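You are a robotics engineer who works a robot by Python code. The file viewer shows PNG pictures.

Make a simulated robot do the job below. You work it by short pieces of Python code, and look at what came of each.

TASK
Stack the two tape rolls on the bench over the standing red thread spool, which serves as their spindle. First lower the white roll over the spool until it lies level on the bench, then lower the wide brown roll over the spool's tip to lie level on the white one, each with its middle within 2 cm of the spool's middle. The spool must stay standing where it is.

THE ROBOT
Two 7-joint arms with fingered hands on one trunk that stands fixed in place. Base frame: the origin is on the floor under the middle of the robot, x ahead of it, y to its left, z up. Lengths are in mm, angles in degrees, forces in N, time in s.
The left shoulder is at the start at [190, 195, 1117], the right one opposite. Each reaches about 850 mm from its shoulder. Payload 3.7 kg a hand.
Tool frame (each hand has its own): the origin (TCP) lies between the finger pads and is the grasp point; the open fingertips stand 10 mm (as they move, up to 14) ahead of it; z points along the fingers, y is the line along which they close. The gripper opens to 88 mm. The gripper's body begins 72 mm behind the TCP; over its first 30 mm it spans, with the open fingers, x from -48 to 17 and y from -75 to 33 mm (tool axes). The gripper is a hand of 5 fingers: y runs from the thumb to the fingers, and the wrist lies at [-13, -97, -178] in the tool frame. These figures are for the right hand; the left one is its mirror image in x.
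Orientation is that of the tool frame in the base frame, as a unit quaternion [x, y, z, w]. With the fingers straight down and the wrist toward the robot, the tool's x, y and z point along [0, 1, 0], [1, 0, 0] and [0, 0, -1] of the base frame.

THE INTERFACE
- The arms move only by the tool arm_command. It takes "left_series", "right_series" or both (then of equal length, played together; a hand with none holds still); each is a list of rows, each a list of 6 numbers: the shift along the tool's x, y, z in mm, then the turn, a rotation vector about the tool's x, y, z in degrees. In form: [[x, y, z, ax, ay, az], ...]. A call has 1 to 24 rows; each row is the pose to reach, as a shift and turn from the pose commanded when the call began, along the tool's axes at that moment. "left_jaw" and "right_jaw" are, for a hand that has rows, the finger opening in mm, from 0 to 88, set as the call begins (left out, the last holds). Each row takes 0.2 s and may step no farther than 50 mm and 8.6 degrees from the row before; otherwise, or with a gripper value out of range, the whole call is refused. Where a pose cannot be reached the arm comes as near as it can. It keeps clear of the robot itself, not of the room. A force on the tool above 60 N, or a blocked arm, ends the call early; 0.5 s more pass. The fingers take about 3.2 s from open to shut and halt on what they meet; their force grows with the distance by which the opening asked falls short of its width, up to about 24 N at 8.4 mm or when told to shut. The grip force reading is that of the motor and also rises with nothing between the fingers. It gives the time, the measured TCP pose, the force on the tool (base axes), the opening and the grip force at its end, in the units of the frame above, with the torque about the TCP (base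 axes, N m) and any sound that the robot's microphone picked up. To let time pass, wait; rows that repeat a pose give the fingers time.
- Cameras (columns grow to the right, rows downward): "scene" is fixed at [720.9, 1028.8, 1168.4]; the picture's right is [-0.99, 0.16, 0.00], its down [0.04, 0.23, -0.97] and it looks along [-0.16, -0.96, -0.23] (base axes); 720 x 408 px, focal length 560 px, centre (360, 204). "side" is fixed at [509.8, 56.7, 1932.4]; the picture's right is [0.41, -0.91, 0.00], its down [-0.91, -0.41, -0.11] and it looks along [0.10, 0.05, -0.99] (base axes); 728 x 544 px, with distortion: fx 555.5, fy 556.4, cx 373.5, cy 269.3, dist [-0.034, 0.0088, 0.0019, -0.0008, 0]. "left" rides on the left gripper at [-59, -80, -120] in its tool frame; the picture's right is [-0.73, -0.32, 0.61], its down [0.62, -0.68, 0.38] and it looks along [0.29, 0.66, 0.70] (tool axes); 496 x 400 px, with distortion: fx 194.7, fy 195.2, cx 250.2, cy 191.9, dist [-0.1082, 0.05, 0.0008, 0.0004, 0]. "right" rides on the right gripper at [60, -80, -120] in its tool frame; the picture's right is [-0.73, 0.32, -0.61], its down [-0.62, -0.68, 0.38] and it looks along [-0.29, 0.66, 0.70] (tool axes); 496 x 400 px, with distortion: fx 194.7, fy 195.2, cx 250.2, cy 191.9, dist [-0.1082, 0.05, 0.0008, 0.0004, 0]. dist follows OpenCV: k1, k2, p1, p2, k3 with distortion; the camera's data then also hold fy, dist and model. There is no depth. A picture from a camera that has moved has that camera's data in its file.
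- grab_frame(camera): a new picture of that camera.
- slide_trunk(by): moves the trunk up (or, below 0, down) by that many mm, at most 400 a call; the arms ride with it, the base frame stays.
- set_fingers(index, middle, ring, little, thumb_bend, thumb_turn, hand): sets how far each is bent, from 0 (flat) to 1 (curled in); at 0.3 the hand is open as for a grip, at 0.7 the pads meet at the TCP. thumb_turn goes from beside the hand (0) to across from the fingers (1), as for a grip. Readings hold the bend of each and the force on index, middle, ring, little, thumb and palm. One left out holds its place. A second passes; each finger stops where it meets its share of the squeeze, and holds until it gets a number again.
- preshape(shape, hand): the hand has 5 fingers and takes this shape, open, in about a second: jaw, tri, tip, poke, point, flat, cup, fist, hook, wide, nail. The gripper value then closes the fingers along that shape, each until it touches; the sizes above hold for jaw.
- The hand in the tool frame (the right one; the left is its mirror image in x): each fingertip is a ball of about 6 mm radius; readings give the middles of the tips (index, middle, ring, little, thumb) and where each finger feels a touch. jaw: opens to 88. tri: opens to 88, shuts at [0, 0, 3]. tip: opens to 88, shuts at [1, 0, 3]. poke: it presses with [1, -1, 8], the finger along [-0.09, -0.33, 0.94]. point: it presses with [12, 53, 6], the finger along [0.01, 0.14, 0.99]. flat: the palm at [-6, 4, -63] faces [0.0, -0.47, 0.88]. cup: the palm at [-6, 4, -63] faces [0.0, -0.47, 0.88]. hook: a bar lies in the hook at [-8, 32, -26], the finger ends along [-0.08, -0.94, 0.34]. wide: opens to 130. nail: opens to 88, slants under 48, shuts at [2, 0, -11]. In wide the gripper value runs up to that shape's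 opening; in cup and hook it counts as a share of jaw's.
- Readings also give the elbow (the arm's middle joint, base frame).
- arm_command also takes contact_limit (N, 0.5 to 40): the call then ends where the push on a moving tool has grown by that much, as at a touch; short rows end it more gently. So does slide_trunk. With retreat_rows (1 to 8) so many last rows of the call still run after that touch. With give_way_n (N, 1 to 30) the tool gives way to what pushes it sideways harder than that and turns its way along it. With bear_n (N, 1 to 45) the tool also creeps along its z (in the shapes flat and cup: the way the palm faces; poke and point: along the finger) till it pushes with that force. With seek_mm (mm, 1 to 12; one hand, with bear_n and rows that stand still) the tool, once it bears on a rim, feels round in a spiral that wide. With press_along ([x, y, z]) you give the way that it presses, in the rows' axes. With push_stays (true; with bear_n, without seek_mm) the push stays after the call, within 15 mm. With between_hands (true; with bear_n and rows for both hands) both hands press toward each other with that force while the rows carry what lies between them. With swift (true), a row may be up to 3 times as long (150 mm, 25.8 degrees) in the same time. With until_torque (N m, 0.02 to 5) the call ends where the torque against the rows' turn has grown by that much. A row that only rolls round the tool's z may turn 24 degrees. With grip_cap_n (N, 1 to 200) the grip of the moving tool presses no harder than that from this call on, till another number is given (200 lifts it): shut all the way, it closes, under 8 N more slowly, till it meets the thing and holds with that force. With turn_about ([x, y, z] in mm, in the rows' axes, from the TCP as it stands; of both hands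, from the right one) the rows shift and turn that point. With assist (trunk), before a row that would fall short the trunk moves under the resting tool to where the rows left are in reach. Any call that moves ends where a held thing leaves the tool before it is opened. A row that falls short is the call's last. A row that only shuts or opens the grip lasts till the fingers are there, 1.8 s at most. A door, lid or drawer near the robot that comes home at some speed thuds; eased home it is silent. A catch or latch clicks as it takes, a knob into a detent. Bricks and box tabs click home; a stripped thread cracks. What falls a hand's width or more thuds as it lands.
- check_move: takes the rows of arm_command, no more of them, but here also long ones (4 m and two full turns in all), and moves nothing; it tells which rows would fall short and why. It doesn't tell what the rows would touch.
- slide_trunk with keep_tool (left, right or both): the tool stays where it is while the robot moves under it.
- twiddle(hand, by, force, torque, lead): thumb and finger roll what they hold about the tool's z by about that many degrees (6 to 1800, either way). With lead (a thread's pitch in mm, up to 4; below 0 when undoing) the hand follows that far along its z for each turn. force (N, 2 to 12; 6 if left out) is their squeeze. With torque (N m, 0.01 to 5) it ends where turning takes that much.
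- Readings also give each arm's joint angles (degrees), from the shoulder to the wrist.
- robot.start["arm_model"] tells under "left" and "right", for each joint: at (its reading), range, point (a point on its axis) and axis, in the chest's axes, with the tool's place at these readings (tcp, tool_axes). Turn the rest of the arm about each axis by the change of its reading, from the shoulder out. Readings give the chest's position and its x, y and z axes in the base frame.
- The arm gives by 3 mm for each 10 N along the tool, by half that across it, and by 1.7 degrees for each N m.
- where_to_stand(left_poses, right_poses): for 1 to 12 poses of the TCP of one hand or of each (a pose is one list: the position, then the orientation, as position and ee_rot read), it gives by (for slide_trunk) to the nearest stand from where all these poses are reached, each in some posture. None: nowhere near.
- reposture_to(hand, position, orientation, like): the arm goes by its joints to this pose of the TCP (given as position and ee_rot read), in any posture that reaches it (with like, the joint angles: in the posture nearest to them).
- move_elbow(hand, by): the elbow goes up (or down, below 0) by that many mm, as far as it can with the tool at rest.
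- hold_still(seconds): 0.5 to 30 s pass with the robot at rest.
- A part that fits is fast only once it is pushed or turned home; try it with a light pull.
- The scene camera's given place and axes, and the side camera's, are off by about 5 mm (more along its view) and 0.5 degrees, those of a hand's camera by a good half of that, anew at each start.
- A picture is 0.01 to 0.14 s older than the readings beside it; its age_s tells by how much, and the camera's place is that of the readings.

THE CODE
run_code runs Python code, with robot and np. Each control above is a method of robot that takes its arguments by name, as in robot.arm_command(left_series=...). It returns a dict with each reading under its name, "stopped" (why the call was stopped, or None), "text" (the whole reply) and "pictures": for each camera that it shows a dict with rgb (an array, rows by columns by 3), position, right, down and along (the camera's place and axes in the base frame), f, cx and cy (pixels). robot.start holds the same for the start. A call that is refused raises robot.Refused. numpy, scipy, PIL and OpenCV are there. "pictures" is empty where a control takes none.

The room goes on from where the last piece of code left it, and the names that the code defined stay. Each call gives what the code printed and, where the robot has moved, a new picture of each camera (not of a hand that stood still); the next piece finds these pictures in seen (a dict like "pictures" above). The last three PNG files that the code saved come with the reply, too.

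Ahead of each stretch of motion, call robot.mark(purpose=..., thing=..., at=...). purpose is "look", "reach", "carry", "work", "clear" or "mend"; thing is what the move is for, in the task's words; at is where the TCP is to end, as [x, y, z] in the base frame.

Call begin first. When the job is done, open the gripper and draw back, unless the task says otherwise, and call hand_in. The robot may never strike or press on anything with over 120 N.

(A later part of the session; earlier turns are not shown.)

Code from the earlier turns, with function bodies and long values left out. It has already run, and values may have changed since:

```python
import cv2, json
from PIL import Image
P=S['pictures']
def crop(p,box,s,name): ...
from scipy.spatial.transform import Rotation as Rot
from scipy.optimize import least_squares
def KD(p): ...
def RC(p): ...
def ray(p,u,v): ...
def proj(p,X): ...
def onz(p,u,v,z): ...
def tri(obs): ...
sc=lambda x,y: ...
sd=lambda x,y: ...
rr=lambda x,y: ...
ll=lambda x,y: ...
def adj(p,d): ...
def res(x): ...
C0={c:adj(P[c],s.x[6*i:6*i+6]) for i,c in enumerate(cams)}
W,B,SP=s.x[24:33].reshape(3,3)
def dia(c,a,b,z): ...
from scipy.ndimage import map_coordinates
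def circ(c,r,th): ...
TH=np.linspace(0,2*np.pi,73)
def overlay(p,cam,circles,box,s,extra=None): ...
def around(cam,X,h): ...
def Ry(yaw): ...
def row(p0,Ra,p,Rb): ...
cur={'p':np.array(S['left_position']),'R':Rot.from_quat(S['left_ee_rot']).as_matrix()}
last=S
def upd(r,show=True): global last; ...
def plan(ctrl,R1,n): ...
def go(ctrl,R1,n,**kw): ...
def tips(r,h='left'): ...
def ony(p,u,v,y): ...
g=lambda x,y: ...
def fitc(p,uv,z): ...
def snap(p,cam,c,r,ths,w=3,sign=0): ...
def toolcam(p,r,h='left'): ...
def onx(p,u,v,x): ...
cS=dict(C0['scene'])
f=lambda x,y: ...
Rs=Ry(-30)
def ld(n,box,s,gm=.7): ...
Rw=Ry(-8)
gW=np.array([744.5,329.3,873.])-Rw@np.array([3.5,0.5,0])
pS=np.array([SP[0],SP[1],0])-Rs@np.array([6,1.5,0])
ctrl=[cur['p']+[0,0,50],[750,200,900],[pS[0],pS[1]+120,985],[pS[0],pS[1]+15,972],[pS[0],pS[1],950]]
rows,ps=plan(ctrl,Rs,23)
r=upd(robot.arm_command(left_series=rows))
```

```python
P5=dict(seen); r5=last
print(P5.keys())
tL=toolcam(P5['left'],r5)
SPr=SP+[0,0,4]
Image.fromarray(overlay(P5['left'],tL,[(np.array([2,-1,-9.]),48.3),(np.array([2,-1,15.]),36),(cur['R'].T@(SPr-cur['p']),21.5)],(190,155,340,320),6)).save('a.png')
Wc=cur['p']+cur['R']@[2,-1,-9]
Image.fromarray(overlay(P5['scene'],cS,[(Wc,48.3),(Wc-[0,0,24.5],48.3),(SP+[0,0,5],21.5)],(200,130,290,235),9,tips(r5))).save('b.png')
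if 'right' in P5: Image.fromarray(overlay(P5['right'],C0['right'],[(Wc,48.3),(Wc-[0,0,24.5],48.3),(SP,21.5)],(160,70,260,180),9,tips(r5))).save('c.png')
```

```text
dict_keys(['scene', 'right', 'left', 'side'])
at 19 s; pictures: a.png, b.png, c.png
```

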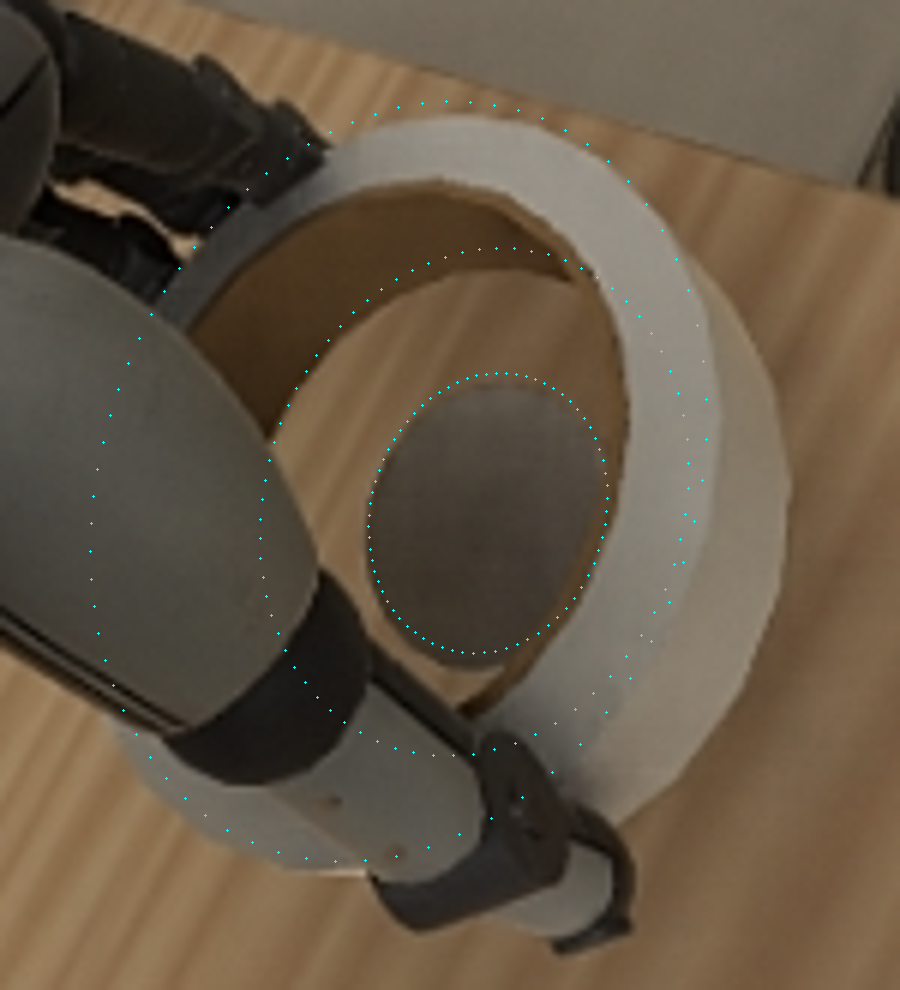

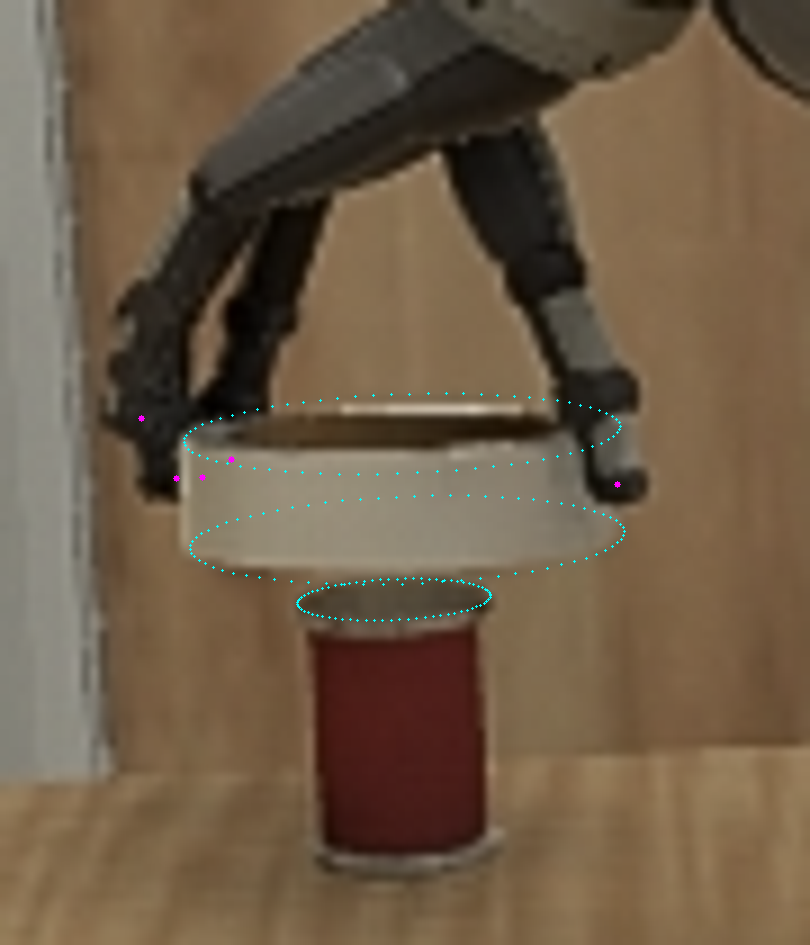

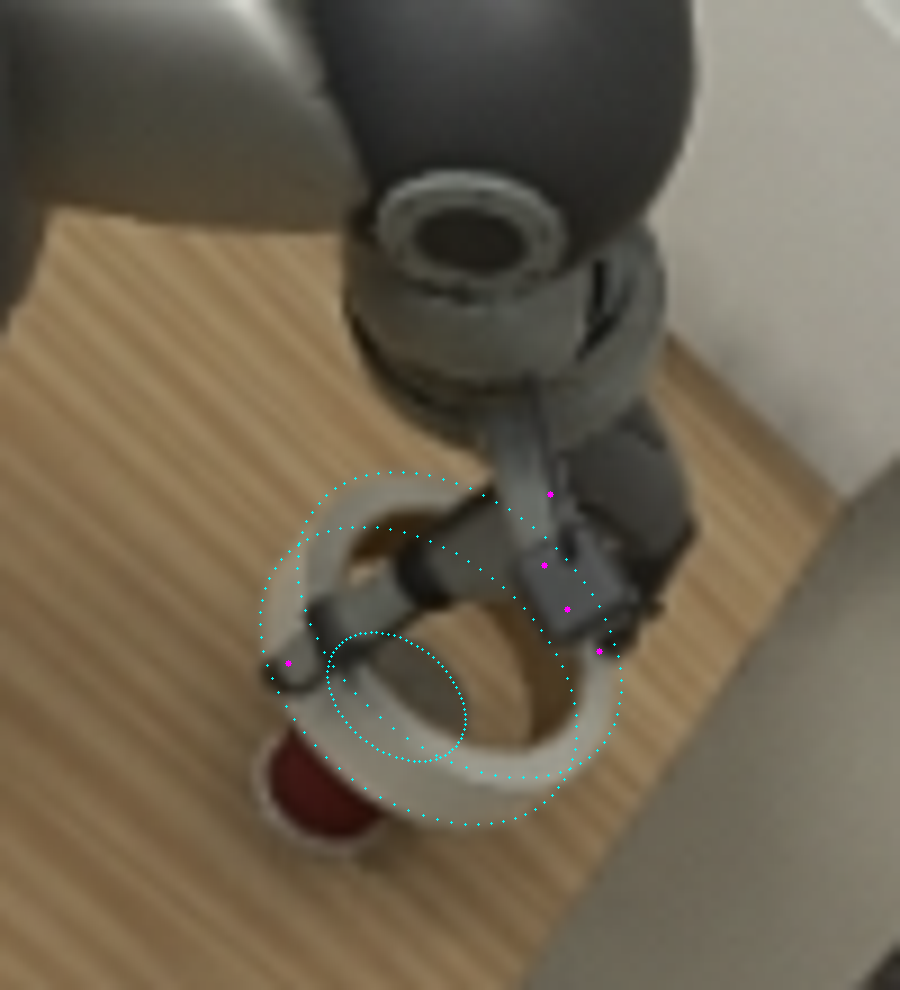

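```python
pS=np.array([761.,-119.,0])
r=go([[pS[0],pS[1],886]],Rs,7)
if r['stopped'] is None:
    r=go([[pS[0],pS[1],873]],Rs,4,contact_limit=4)
```

```text
time_s: 21.1
left_position: [760.6, -117.7, 886.5]
left_ee_rot: [0.867, 0.498, 0.001, 0.0]
left_force: [-0.1, -0.2, -0.9]
left_ft_torque: [0.01, 0.0, -0.01]
left_grip_width: 91.1
left_finger_force: 12.2
left_shape: wide
left_bend: [0.31, 0.31, 0.34, 0.35, 0.19, 0.97]
left_finger forces: [6.0, 1.8, 1.6, 0.0, 9.1, 0.0]
left_fingertips: [[-4.5, 47.5, 2.9], [10.4, 47.2, 3.6], [22.9, 45.1, 1.9], [36.3, 44.9, -15.1], [-0.2, -52.9, -0.7]]
left_touch: [[-4.6, 41.8, -5.1], [10.0, 43.4, 2.8], [22.4, 40.6, 0.8], -, [1.0, -50.0, -1.5]]
left_joint angles: [94.1, 1.7, -60.2, 70.4, 39.5, -73.1, 27.1]
left_elbow: [499.9, 176.2, 990.5]
left joints allow a turn about the tool's z of: [70.0, -80.0]
trunk travel left (down, up): [-141.0, 274.0]
chest position: [172.6, -1.0, 1126.2]
chest axes: [[0.8803, 0.0, -0.4744], [0.0, 1.0, 0.0], [0.4744, 0.0, 0.8803]]
time_s: 22.5
left_position: [760.2, -120.2, 878.4]
left_ee_rot: [0.867, 0.498, -0.001, 0.001]
left_force: [-1.1, -0.5, 1.8]
left_ft_torque: [-0.07, 0.0, -0.05]
left_grip_width: 89.6
left_finger_force: 11.9
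left_shape: wide
left_bend: [0.3, 0.31, 0.33, 0.38, 0.36, 0.96]
left_finger forces: [10.9, 6.2, 2.6, 0.0, 18.3, 0.0]
left_fingertips: [[-5.1, 49.5, 2.2], [10.0, 48.7, 3.0], [22.9, 46.7, 0.5], [36.3, 43.3, -12.9], [-1.4, -53.0, -1.0]]
left_touch: [[-5.4, 44.2, -4.8], [9.6, 45.3, 2.4], [21.1, 44.0, 0.5], -, [0.9, -49.0, -6.9]]
left_joint angles: [93.4, 1.5, -60.3, 70.0, 38.9, -72.2, 27.1]
left_elbow: [495.5, 176.1, 989.5]
left joints allow a turn about the tool's z of: [60.0, -80.0]
trunk travel left (down, up): [-142.0, 274.0]
chest position: [172.4, -1.0, 1126.2]
chest axes: [[0.8804, 0.0, -0.4743], [0.0, 1.0, 0.0], [0.4743, 0.0, 0.8804]]
stopped in row 4 (left hand): the force on the tool changed by as much as was asked; the commanded pose now lies on the row's line, as far along as the tool got
at 22 s; pictures: scene, left, side
```

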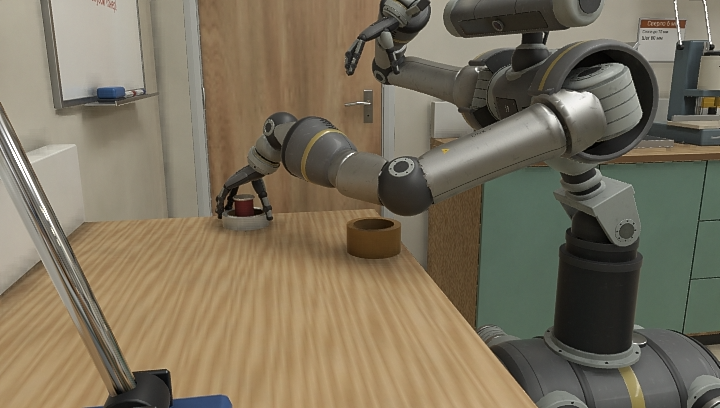

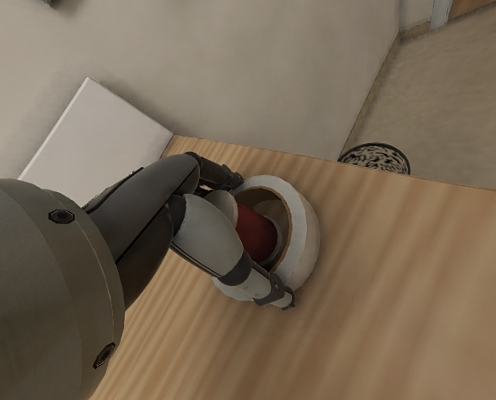

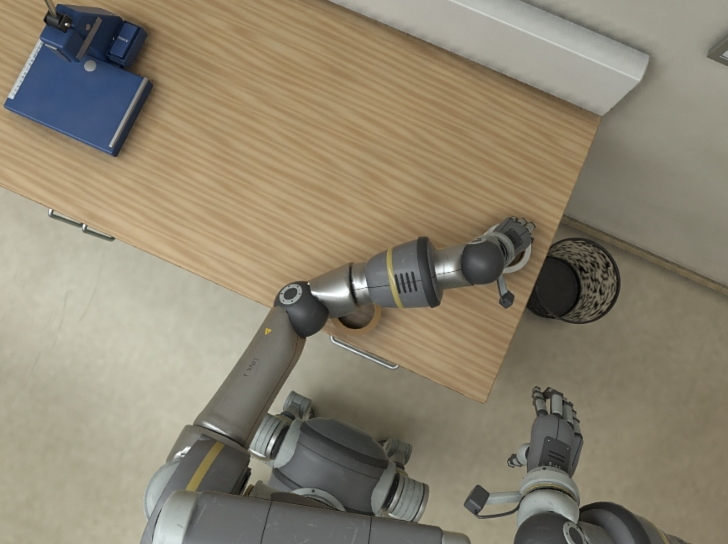

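```python
top=cur['p']+[0,0,66]
robot.mark(purpose='clear',thing='white tape roll',at=top.tolist())
r=upd(robot.arm_command(left_series=[[0,0,0,0,0,0]],left_jaw=110))
if max(r['left_finger forces'])<1:
    r=go([top],Rs,5)
def Rt(yaw,t): return Ry(yaw)@Rot.from_euler('x',t,degrees=True).as_matrix()
for yb,ys in [(-30,-30),(-45,-45),(-45,-60)]:
    a=np.array([B[0],B[1],0])+Ry(yb)@[-2,41.7,0]; b=np.array([SP[0],SP[1],0])+Ry(ys)@[-2,48.7,0]
    way=[(a+[0,0,945],yb),(a+[0,0,893],yb),(b+[0,0,985],ys),(b+[0,0,915],ys)]
    print(yb,ys,robot.check_move(left_series=[row(cur['p'],cur['R'],p,Rt(y,4)) for p,y in way])['text'])
```

```text
time_s: 24.1
left_position: [760.3, -120.0, 878.2]
left_ee_rot: [0.867, 0.499, 0.001, 0.0]
left_force: [-0.6, -1.3, -0.2]
left_mean force: [-0.16, -0.15, 0.78]
left_ft_torque: [0.03, -0.02, -0.03]
left_grip_width: 110.6
left_finger_force: 0.1
left_shape: wide
left_bend: [0.23, 0.23, 0.21, 0.14, 0.0, 1.0]
left_finger forces: [0.0, 0.0, 0.0, 0.1, 0.1, 0.1]
left_fingertips: [[-5.6, 59.8, -4.7], [10.4, 60.7, -3.1], [23.1, 61.5, -6.4], [36.6, 57.5, -24.4], [0.6, -61.9, -5.2]]
left_joint angles: [93.4, 1.4, -60.4, 69.8, 38.9, -72.3, 27.0]
left_elbow: [497.7, 177.2, 990.2]
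left joints allow a turn about the tool's z of: [60.0, -80.0]
trunk travel left (down, up): [-142.0, 274.0]
chest position: [172.5, -1.0, 1126.2]
chest axes: [[0.8803, 0.0, -0.4744], [0.0, 1.0, 0.0], [0.4744, 0.0, 0.8803]]
time_s: 25.6
left_position: [761.9, -119.3, 942.6]
left_ee_rot: [0.864, 0.503, 0.002, 0.0]
left_force: [0.0, 0.5, 0.2]
left_ft_torque: [0.01, 0.0, 0.01]
left_grip_width: 110.6
left_finger_force: 0.1
left_shape: wide
left_bend: [0.23, 0.23, 0.21, 0.13, 0.0, 1.0]
left_finger forces: [0.0, 0.1, 0.0, 0.0, 0.0, 0.0]
left_fingertips: [[-5.6, 59.8, -4.7], [10.4, 60.7, -3.1], [23.1, 61.5, -6.4], [36.6, 57.5, -24.4], [0.6, -61.9, -5.2]]
left_joint angles: [98.8, 0.5, -57.1, 71.1, 41.4, -79.1, 27.1]
left_elbow: [508.9, 175.0, 1021.4]
left joints allow a turn about the tool's z of: [70.0, -80.0]
trunk travel left (down, up): [-142.0, 274.0]
chest position: [172.5, -1.0, 1126.2]
chest axes: [[0.8803, 0.0, -0.4744], [0.0, 1.0, 0.0], [0.4744, 0.0, 0.8803]]
-30 -30 every row is in reach
left fingertips at the last pose, as now bent (base frame): [[855.0, -177.0, 917.0], [864.0, -164.0, 915.0], [871.0, -152.0, 918.0], [876.0, -140.0, 936.0], [753.0, -111.0, 926.0]]
-45 -45 every row is in reach
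left fingertips at the last pose, as now bent (base frame): [[836.0, -198.0, 917.0], [848.0, -187.0, 915.0], [857.0, -178.0, 918.0], [865.0, -168.0, 936.0], [755.0, -108.0, 926.0]]
-45 -60 every row is in reach
left fingertips at the last pose, as now bent (base frame): [[812.0, -214.0, 917.0], [827.0, -207.0, 915.0], [838.0, -200.0, 918.0], [848.0, -192.0, 936.0], [757.0, -105.0, 926.0]]
at 26 s; pictures: scene, left, side
```

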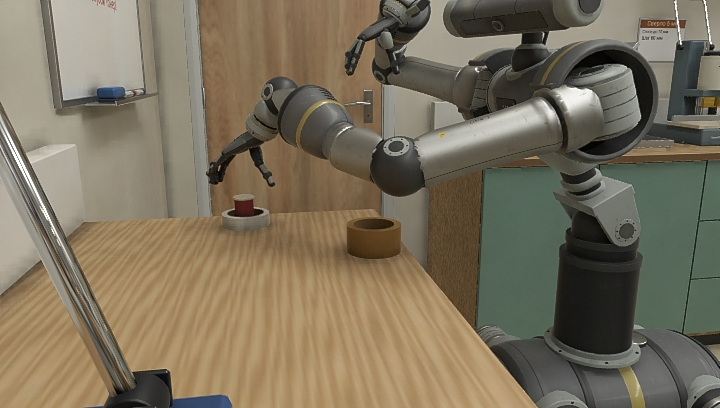

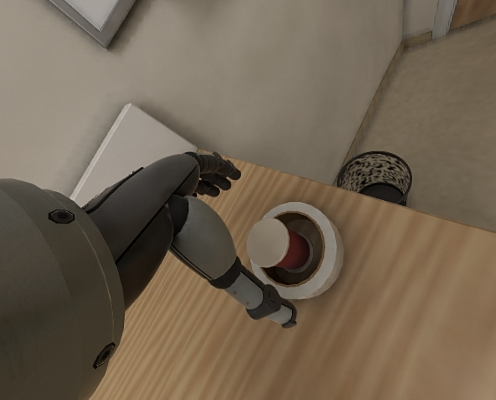

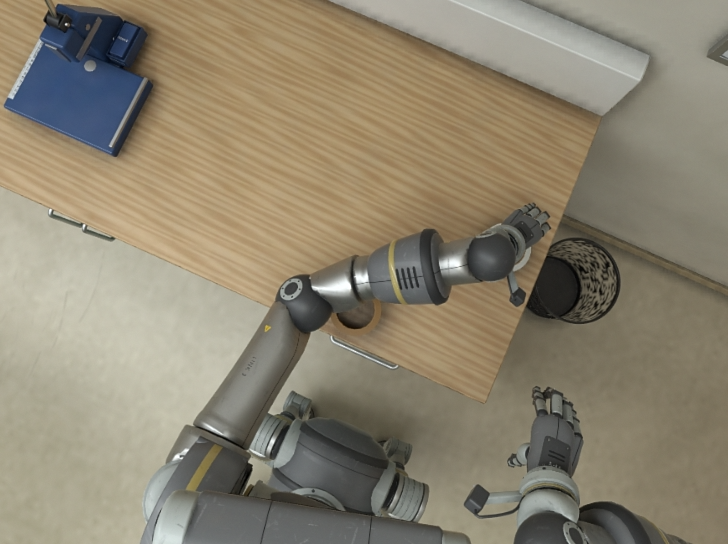

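```python
P6=dict(seen); r6=last
Wn=np.array([760,-118,883.])
u=snap(P6['left'],P6['left'],Wn,48.3,np.arange(-190,10,10),sign=-1); print('white',fitc(P6['left'],u,883)); Wn[:2]=fitc(P6['left'],u,883)[0][:2]
Sn=np.array([764.5,-115,918.])
u=snap(P6['left'],P6['left'],Sn,21.7,np.arange(0,360,15),w=2); print('spool',fitc(P6['left'],u,918)); Sn[:2]=fitc(P6['left'],u,918)[0][:2]
Image.fromarray(overlay(P6['left'],P6['left'],[(Wn,48.3),(Sn,21.7),(Sn-[0,0,59.5],21.7)],(230,185,360,315),7)).save('a.png')
Rb=Rt(-40,4)
gB=np.array([B[0],B[1],893])+Ry(-40)@[-2,41.7,0]
robot.mark(purpose='reach',thing='wide brown tape roll',at=gB.tolist())
r=go([[730,-85,965],[gB[0]+10,gB[1]-10,975],[gB[0],gB[1],932]],Rb,13,left_jaw=40,grip_cap_n=200)
```

```text
white (array([ 761.91, -115.77,   49.13]), np.float64(4.227534011773535))
spool (array([ 764.93, -113.27,   22.46]), np.float64(1.716827662930271))
time_s: 28.6
left_position: [566.6, 67.9, 933.1]
left_ee_rot: [0.905, 0.423, -0.02, -0.03]
left_force: [0.9, 0.4, 0.3]
left_ft_torque: [0.02, -0.01, -0.02]
left_grip_width: 39.5
left_finger_force: 0.0
left_shape: wide
left_bend: [0.51, 0.52, 0.51, 0.52, 0.52, 1.0]
left_finger forces: [0.0, 0.1, 0.0, 0.0, 0.1, 0.1]
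left_fingertips: [[-5.5, 26.2, 4.1], [9.1, 26.0, 2.5], [23.2, 27.2, 0.6], [35.7, 28.1, -10.3], [0.6, -25.4, 2.8]]
left_joint angles: [80.7, 38.8, -46.5, 129.7, 58.6, -92.6, 31.0]
left_elbow: [418.5, 388.6, 967.6]
left joints allow a turn about the tool's z of: [210.0, -160.0]
trunk travel left (down, up): [-142.0, 274.0]
chest position: [172.6, -1.0, 1126.2]
chest axes: [[0.8803, 0.0, -0.4745], [0.0, 1.0, 0.0], [0.4745, 0.0, 0.8803]]
at 29 s; pictures: scene, left, side, a.png
```

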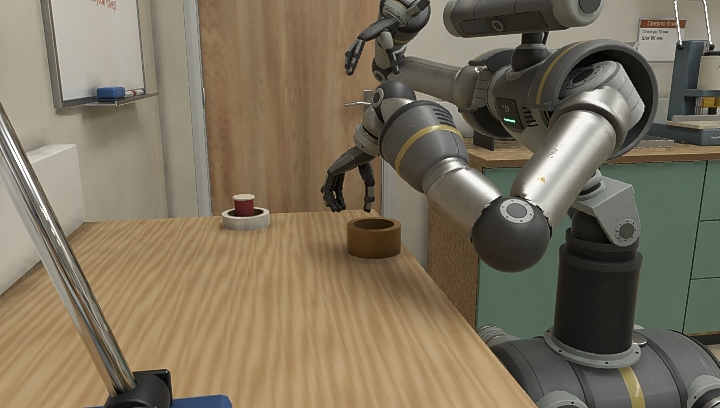

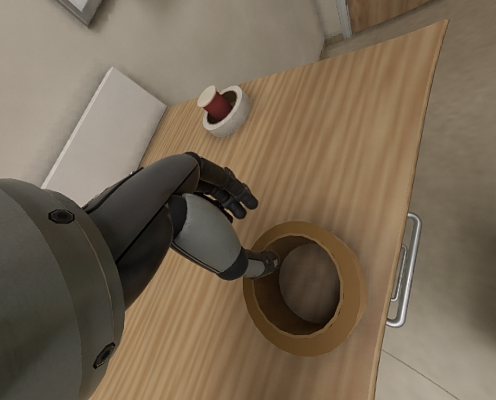

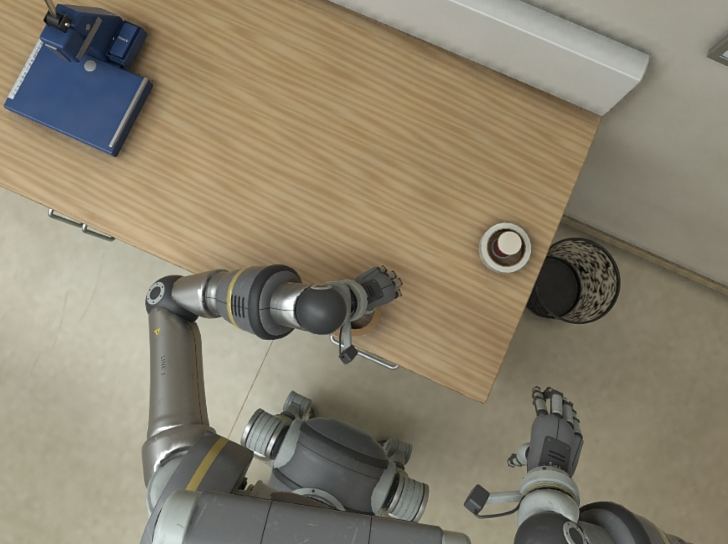

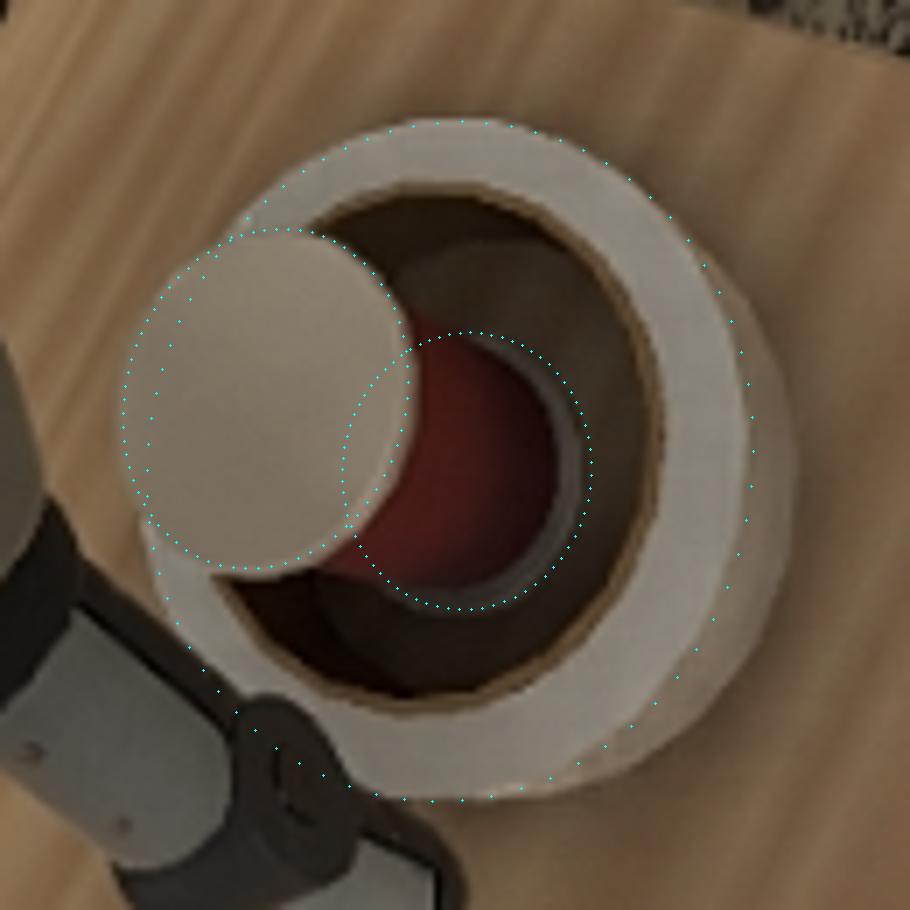

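```python
P7=dict(seen); r7=last
Bn=np.array([B[0],B[1],908.])
u=snap(P7['left'],P7['left'],Bn,35.5,np.r_[np.arange(30,300,10)],w=4,sign=1)
for z in (905,908,911): print(z,fitc(P7['left'],u,z))
Bn[:2]=fitc(P7['left'],u,908)[0][:2]
Image.fromarray(overlay(P7['left'],P7['left'],[(Bn,48),(Bn,35.5),(Bn-[0,0,48.5],35.5)],(200,170,380,370),5,tips(r7))).save('a.png')
Image.fromarray(overlay(P7['scene'],cS,[(B+[0,0,5],48),(B+[0,0,5],35.5)],(310,140,420,265),8,tips(r7))).save('b.png')
u=snap(P7['side'],C0['side'],[761,-117,W[2]],48.3,np.arange(0,360,10),sign=-1); print('white side',fitc(C0['side'],u,W[2]))
for PP in (P,P7):
    u=snap(PP['side'],C0['side'],SP,21.7,np.arange(0,360,10),w=1.5,sign=-1); print('spool side',fitc(C0['side'],u,SP[2]))
```

```text
905 (array([538.6 ,  99.24,  36.74]), np.float64(0.289971585333042))
908 (array([537.39,  98.68,  36.03]), np.float64(0.2843880502884062))
911 (array([536.17,  98.11,  35.32]), np.float64(0.27880451516452354))
white side (array([ 763.9 , -118.01,   48.41]), np.float64(3.2246038788175397))
spool side (array([ 765.64, -115.05,   22.03]), np.float64(0.8198643141724773))
spool side (array([ 765.78, -115.11,   22.18]), np.float64(0.9118484154436572))
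at 29 s; pictures: a.png, b.png
```

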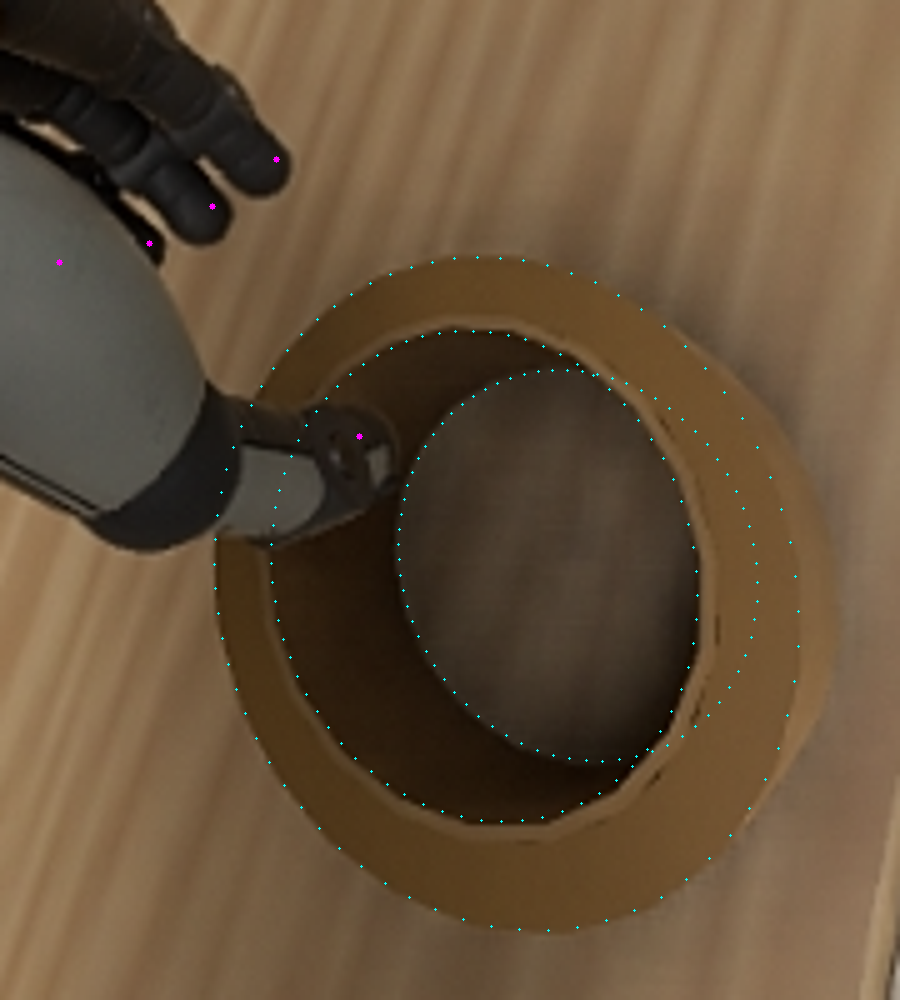

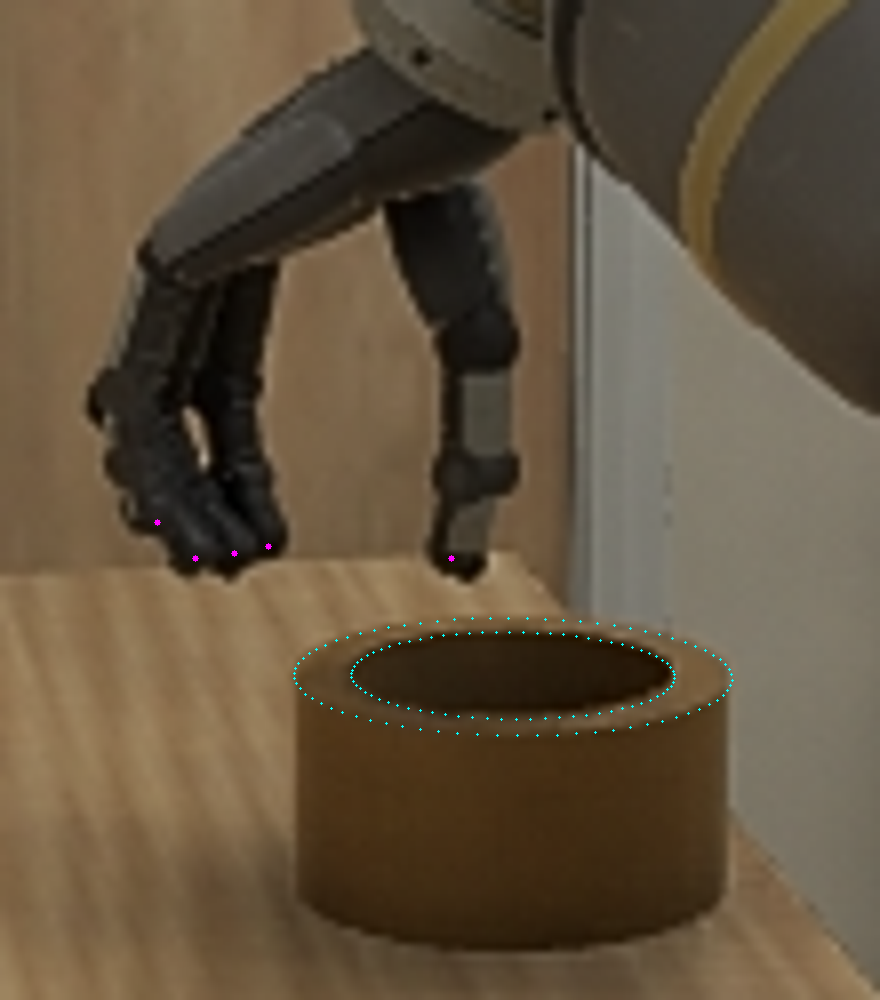

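```python
gB=np.array([536.5,97.7,893.5])+Ry(-40)@[-1.5,41.7,0]
robot.mark(purpose='reach',thing='wide brown tape roll',at=gB.tolist())
r=go([gB],Rb,5,left_jaw=30)
if r['stopped'] is None and max(r['left_finger forces'])<1:
    r=upd(robot.arm_command(left_series=[[0,0,0,0,0,0]],left_jaw=0))
```

```text
time_s: 29.9
left_position: [566.5, 71.2, 894.5]
left_ee_rot: [0.907, 0.42, -0.013, -0.031]
left_force: [0.3, -0.2, -0.6]
left_ft_torque: [-0.02, 0.0, -0.01]
left_grip_width: 29.4
left_finger_force: 0.0
left_shape: wide
left_bend: [0.57, 0.57, 0.56, 0.56, 0.57, 1.0]
left_finger forces: [0.0, 0.0, 0.0, 0.0, 0.0, 0.0]
left_fingertips: [[-5.0, 20.4, 2.6], [8.5, 21.5, 2.6], [23.2, 21.7, -0.6], [36.4, 22.6, -10.7], [-0.1, -21.9, 3.4]]
left_joint angles: [75.7, 40.3, -48.9, 129.4, 53.2, -87.9, 28.7]
left_elbow: [400.0, 393.7, 949.0]
left joints allow a turn about the tool's z of: [210.0, -120.0]
trunk travel left (down, up): [-142.0, 274.0]
chest position: [172.6, -1.0, 1126.2]
chest axes: [[0.8803, 0.0, -0.4744], [0.0, 1.0, 0.0], [0.4744, 0.0, 0.8803]]
time_s: 31.6
left_position: [566.5, 71.1, 894.7]
left_ee_rot: [0.907, 0.42, -0.013, -0.03]
left_force: [0.7, -0.2, -0.4]
left_mean force: [0.04, -0.02, 0.11]
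left_ft_torque: [0.01, -0.02, 0.01]
left_grip_width: 6.8
left_finger_force: 24.1
left_shape: wide
left_bend: [0.65, 0.66, 0.7, 0.7, 0.68, 1.0]
left_finger forces: [13.4, 5.4, 2.1, 0.0, 20.8, 0.0]
left_fingertips: [[-5.2, 12.2, 2.6], [10.4, 11.3, 2.3], [23.9, 5.7, 0.5], [36.3, 7.8, -10.9], [-1.1, -7.7, 2.0]]
left_touch: [[-3.5, 9.4, 3.8], [10.2, 6.9, 2.8], [21.7, 1.9, 0.2], -, [-0.4, -4.8, 2.5]]
left_joint angles: [75.7, 40.3, -48.9, 129.5, 53.1, -87.8, 28.8]
left_elbow: [400.0, 393.7, 949.0]
left joints allow a turn about the tool's z of: [210.0, -120.0]
trunk travel left (down, up): [-142.0, 274.0]
chest position: [172.5, -1.0, 1126.2]
chest axes: [[0.8803, 0.0, -0.4744], [0.0, 1.0, 0.0], [0.4744, 0.0, 0.8803]]
at 32 s; pictures: scene, left, side
```

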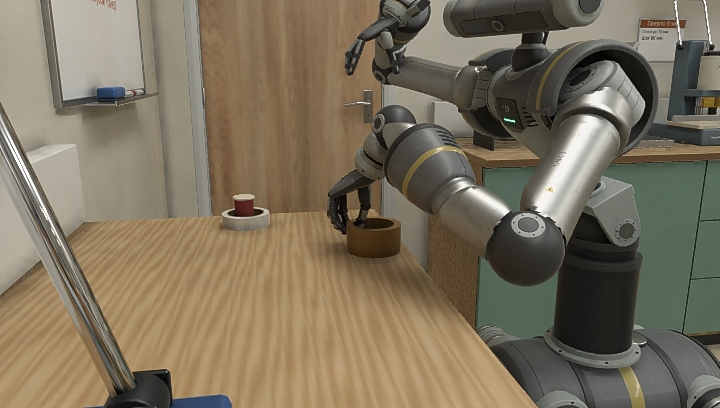

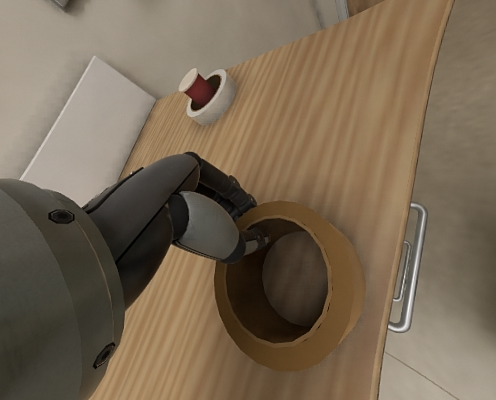

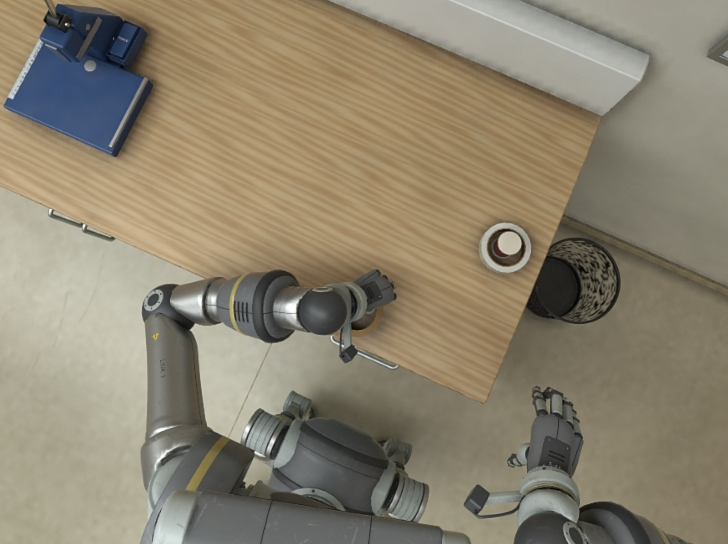

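```python
P8=dict(seen); r8=last
pB=np.array([765.3,-114.8,0])+Ry(-50)@[-1.5,39.5+6.5,0]
robot.mark(purpose='carry',thing='wide brown tape roll',at=[float(pB[0]),float(pB[1]),919.0])
r=go([cur['p']+[3,-2,28],[630,15,935]],Rt(-43,4),9)
```

```text
time_s: 33.9
left_position: [631.5, 13.6, 934.8]
left_ee_rot: [0.917, 0.397, -0.014, -0.035]
left_force: [-0.2, 0.2, -0.8]
left_ft_torque: [-0.02, -0.04, -0.02]
left_grip_width: 6.7
left_finger_force: 23.6
left_shape: wide
left_bend: [0.64, 0.67, 0.71, 0.7, 0.68, 1.0]
left_finger forces: [15.1, 7.3, 2.0, 0.1, 21.8, 0.0]
left_fingertips: [[-0.8, 12.0, 4.0], [9.5, 11.4, 2.5], [22.6, 4.9, 0.6], [36.3, 7.8, -10.9], [-0.1, -7.7, 2.4]]
left_touch: [[-1.3, 9.6, 4.4], [7.7, 8.0, 3.1], [20.0, 2.3, -0.1], -, [1.2, -4.5, 3.0]]
left_joint angles: [86.8, 26.9, -50.9, 112.6, 55.6, -90.7, 23.3]
left_elbow: [462.3, 326.4, 973.1]
left joints allow a turn about the tool's z of: [190.0, -170.0]
trunk travel left (down, up): [-142.0, 274.0]
chest position: [172.6, -1.0, 1126.2]
chest axes: [[0.8803, 0.0, -0.4744], [0.0, 1.0, 0.0], [0.4744, 0.0, 0.8803]]
at 34 s; pictures: scene, left, side
```

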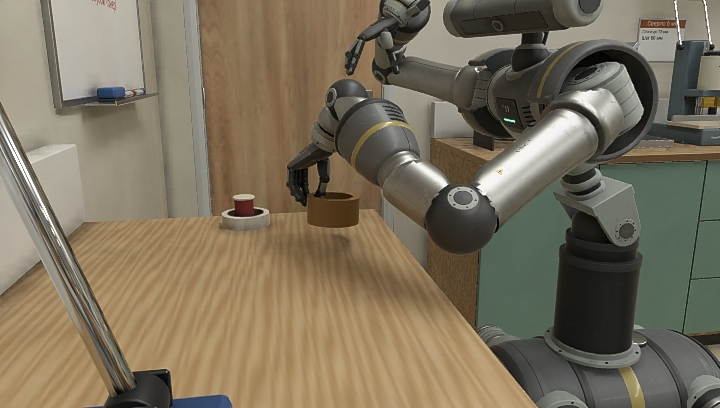

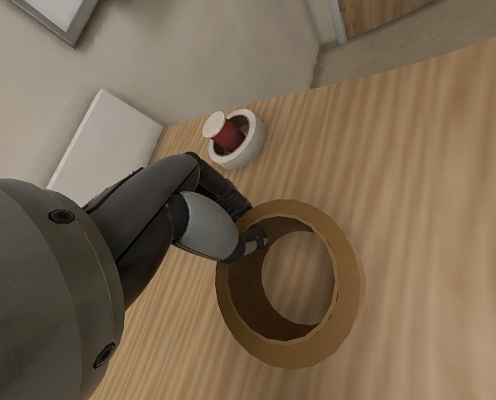

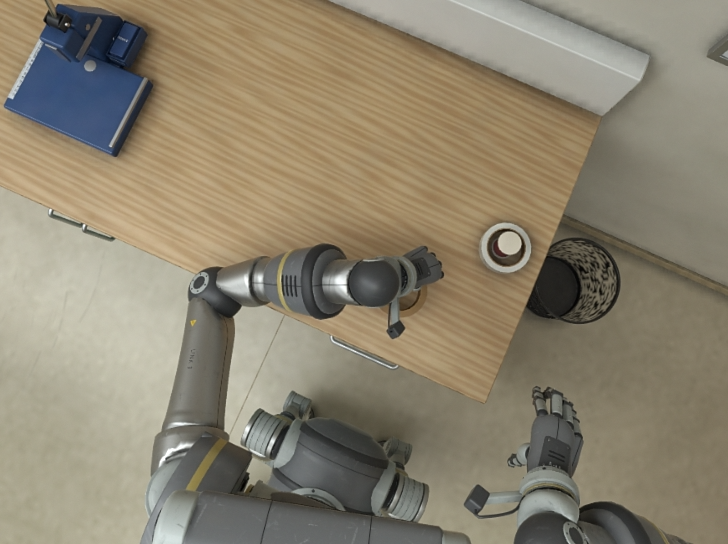

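```python
P9=dict(seen); r9=last
def ring3(q,r,h,th):
    R=Rot.from_rotvec(np.radians([q[3],q[4],0])).as_matrix()
    return np.array(q[:3])+np.c_[r*np.cos(th),r*np.sin(th),np.full(len(th),h)]@R.T
def snap3(p,cam,q,r,h,ths,w,sign):
    im=p['rgb'].astype(float); out=[]
    for t in np.radians(ths):
        a=proj(cam,ring3(q,r,h,np.array([t,t+.01]))); b=proj(cam,ring3(q,r+1,h,np.array([t])))[0]
        tg=a[1]-a[0]; n=np.array([tg[1],-tg[0]]); n/=np.linalg.norm(n)
        if n@(b-a[0])<0:n=-n
        s=np.arange(-w,w+.01,.1); c=a[0]+s[:,None]*n
        d=np.array([map_coordinates(im[...,k],(c+.6*n)[:,::-1].T,order=1)-map_coordinates(im[...,k],(c-.6*n)[:,::-1].T,order=1) for k in range(3)])
        gr=np.linalg.norm(d,axis=0) if sign==0 else sign*d.sum(0)
        out.append((cam,r,h,t,c[np.argmax(gr)],n))
    return out
def fit3(q,specs,ws=(7,4,2)):
    for w in ws:
        ob=sum([snap3(p,cam,q,r,h,ths,w,sg) for p,cam,r,h,ths,sg in specs],[])
        s=least_squares(lambda q:[(proj(c,ring3(q,r,h,np.array([t])))[0]-uv)@n for c,r,h,t,uv,n in ob],q,loss='cauchy',f_scale=.5); q=s.x
    return q,np.median(np.abs(s.fun))
def ov3(p,cam,q,rs,box,s,extra=[]):
    im=overlay(p,cam,extra,box,s)
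    for r,h in rs:
        for a in (proj(cam,ring3(q,r,h,TH))+.5-box[:2])*s: cv2.circle(im,(int(a[0]),int(a[1])),1,(0,255,0),-1)
    return im
def fitbrown(PP,r):
    R=Rot.from_quat(r['left_ee_rot']).as_matrix(); c=np.array(r['left_position'])+R@[1.5,-40.5,-11.3]; p=PP['left']
    q,e=fit3(np.r_[c,0,0],[(p,p,35.8,0,np.arange(20,285,10),0),(p,p,35.8,-48.5,np.r_[np.arange(-60,90,10)],-1),(p,p,48,0,np.arange(10,110,10),0)])
    print(q,e,'in tool',R.T@(q[:3]-r['left_position'])); return q
q8=fitbrown(P8,r8); q9=fitbrown(P9,r9)
rs=[(35.8,0),(48,0),(35.8,-48.5)]
Image.fromarray(np.hstack([ov3(PP['left'],PP['left'],q,rs,(200,180,380,390),4) for PP,q in((P8,q8),(P9,q9))])).save('a.png')
Image.fromarray(ov3(P9['scene'],cS,q9,[(48,0),(48,-48.5)],around(cS,q9[:3],50),8)).save('b.png')
```

```text
[534.68  94.29 908.44   0.1   -0.16] 0.21588682462693554 in tool [ -2.88 -40.08 -11.15]
[598.63  37.95 946.8    2.15  -2.83] 0.21789011241048648 in tool [ -4.71 -41.43  -8.91]
at 34 s; pictures: a.png, b.png
```

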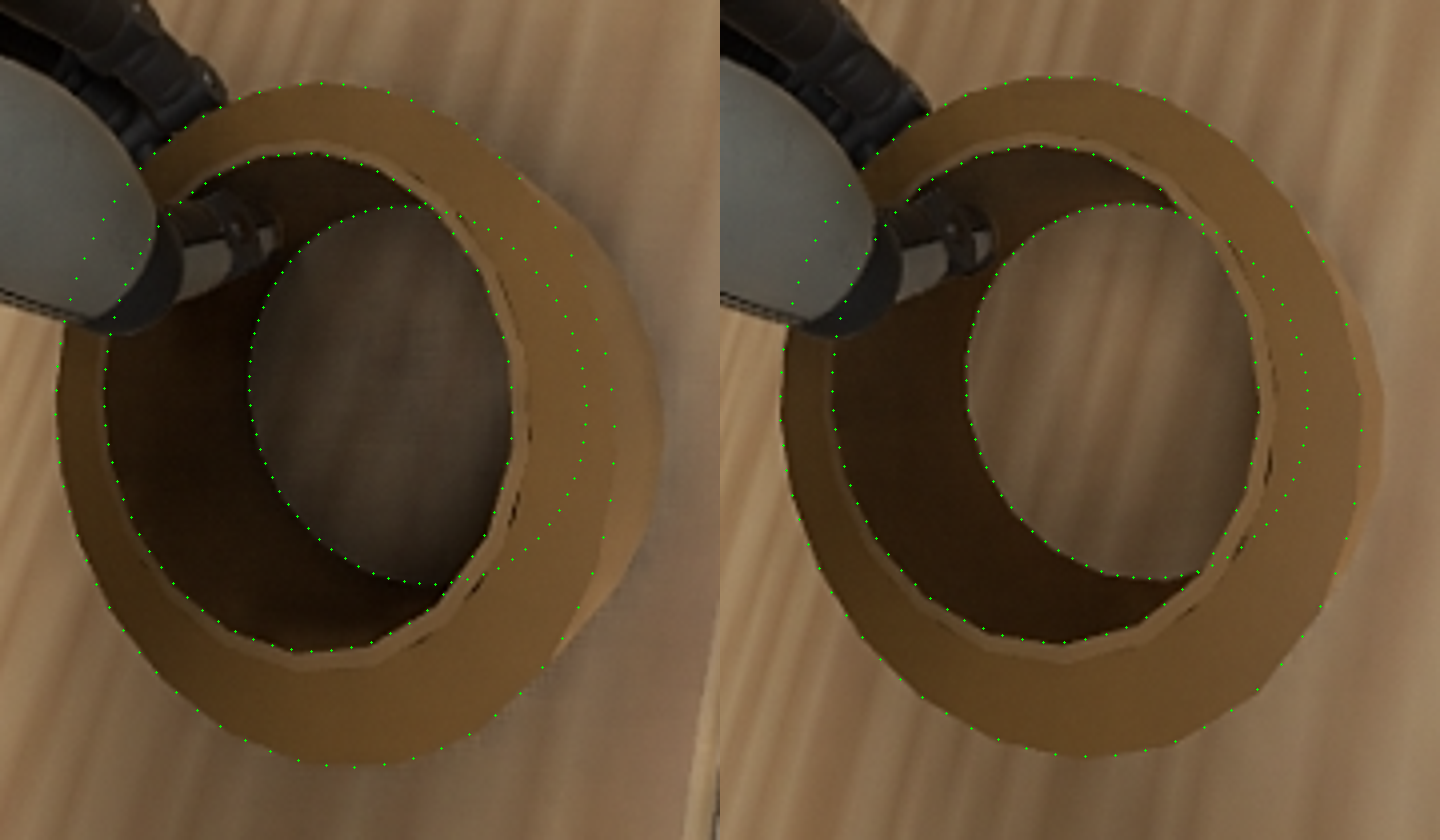

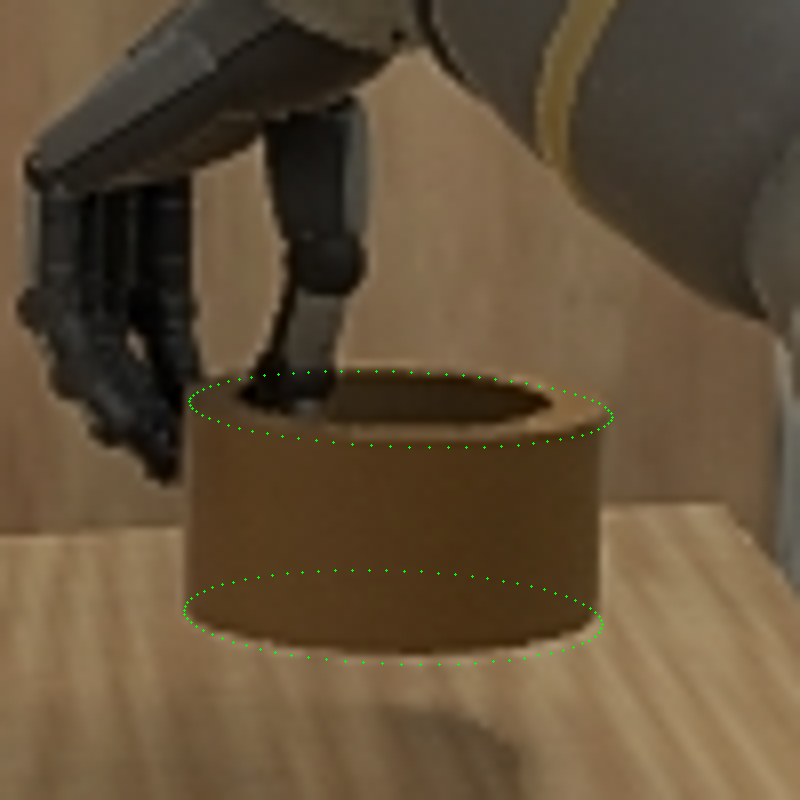

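```python
def level(q,dyaw):
    Rq=Rot.from_rotvec(np.radians([q[3],q[4],0])).as_matrix()
    Rn=Rot.from_euler('z',dyaw,degrees=True).as_matrix()@Rq.T@cur['R']
    off=Rn@(cur['R'].T@(q[:3]-cur['p']))
    return Rn,off
Rp,off=level(q9,-7)
d=-off[:2]/np.linalg.norm(off[:2])
Sxy=np.array([765.0,-114.5])
hov=np.r_[Sxy+5.5*d,984.]-off
print(off,hov)
rows,ps=plan([[665,-22,985],[hov[0]-15,hov[1]+15,988],hov],Rp,14)
cen=ps+off; D=np.linalg.norm(cen[:,:2]-Sxy,axis=1); print(np.c_[cen[:,2]-48.5,D].T)
t=robot.check_move(left_series=rows+[row(cur['p'],cur['R'],hov-[0,0,56],Rp)])['text']; print(t)
if t.startswith('every row is in reach') and (cen[D<95,2]-48.5>932).all():
    robot.mark(purpose='carry',thing='wide brown tape roll',at=[float(hov[0]),float(hov[1]),918.0])
    r=upd(robot.arm_command(left_series=rows))
```

```text
[-29.    28.57  12.68] [ 797.92 -146.93  971.32]
[[901.11 906.84 914.61 922.77 930.17 936.22 940.65 943.41 944.56 944.24 942.65 940.07 937.1  935.5 ]
 [223.56 216.69 204.55 187.22 165.51 140.65 114.08  87.29  61.73  38.78  19.69   5.5    2.93   5.5 ]]
every row is in reach
left fingertips at the last pose, as now bent (base frame): [[804.0, -155.0, 911.0], [811.0, -148.0, 911.0], [819.0, -135.0, 913.0], [831.0, -129.0, 923.0], [792.0, -140.0, 914.0]]
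time_s: 37.2
left_position: [797.8, -146.4, 970.4]
left_ee_rot: [0.938, 0.343, -0.042, -0.031]
left_force: [-0.6, 0.6, -1.2]
left_ft_torque: [-0.04, 0.02, 0.02]
left_grip_width: 6.7
left_finger_force: 24.3
left_shape: wide
left_bend: [0.7, 0.66, 0.67, 0.7, 0.67, 1.0]
left_finger forces: [10.6, 7.1, 5.0, 0.0, 22.5, 0.0]
left_fingertips: [[-11.1, 7.5, 2.2], [9.3, 11.0, 3.0], [24.3, 8.9, 1.3], [36.3, 7.8, -10.9], [4.2, -10.1, 1.3]]
left_touch: [[-9.1, 3.6, 2.6], [8.8, 8.2, 3.1], [22.8, 4.8, 0.5], -, [3.2, -5.5, 1.6]]
left_joint angles: [114.1, -11.4, -62.0, 31.6, 71.7, -70.0, -10.2]
left_elbow: [507.8, 101.9, 1110.5]
left joints allow a turn about the tool's z of: [10.0, -60.0]
trunk travel left (down, up): [-142.0, 274.0]
chest position: [172.3, -0.6, 1127.1]
chest axes: [[0.8813, 0.0, -0.4726], [0.0, 1.0, 0.0], [0.4726, 0.0, 0.8813]]
at 37 s; pictures: scene, left, side
```

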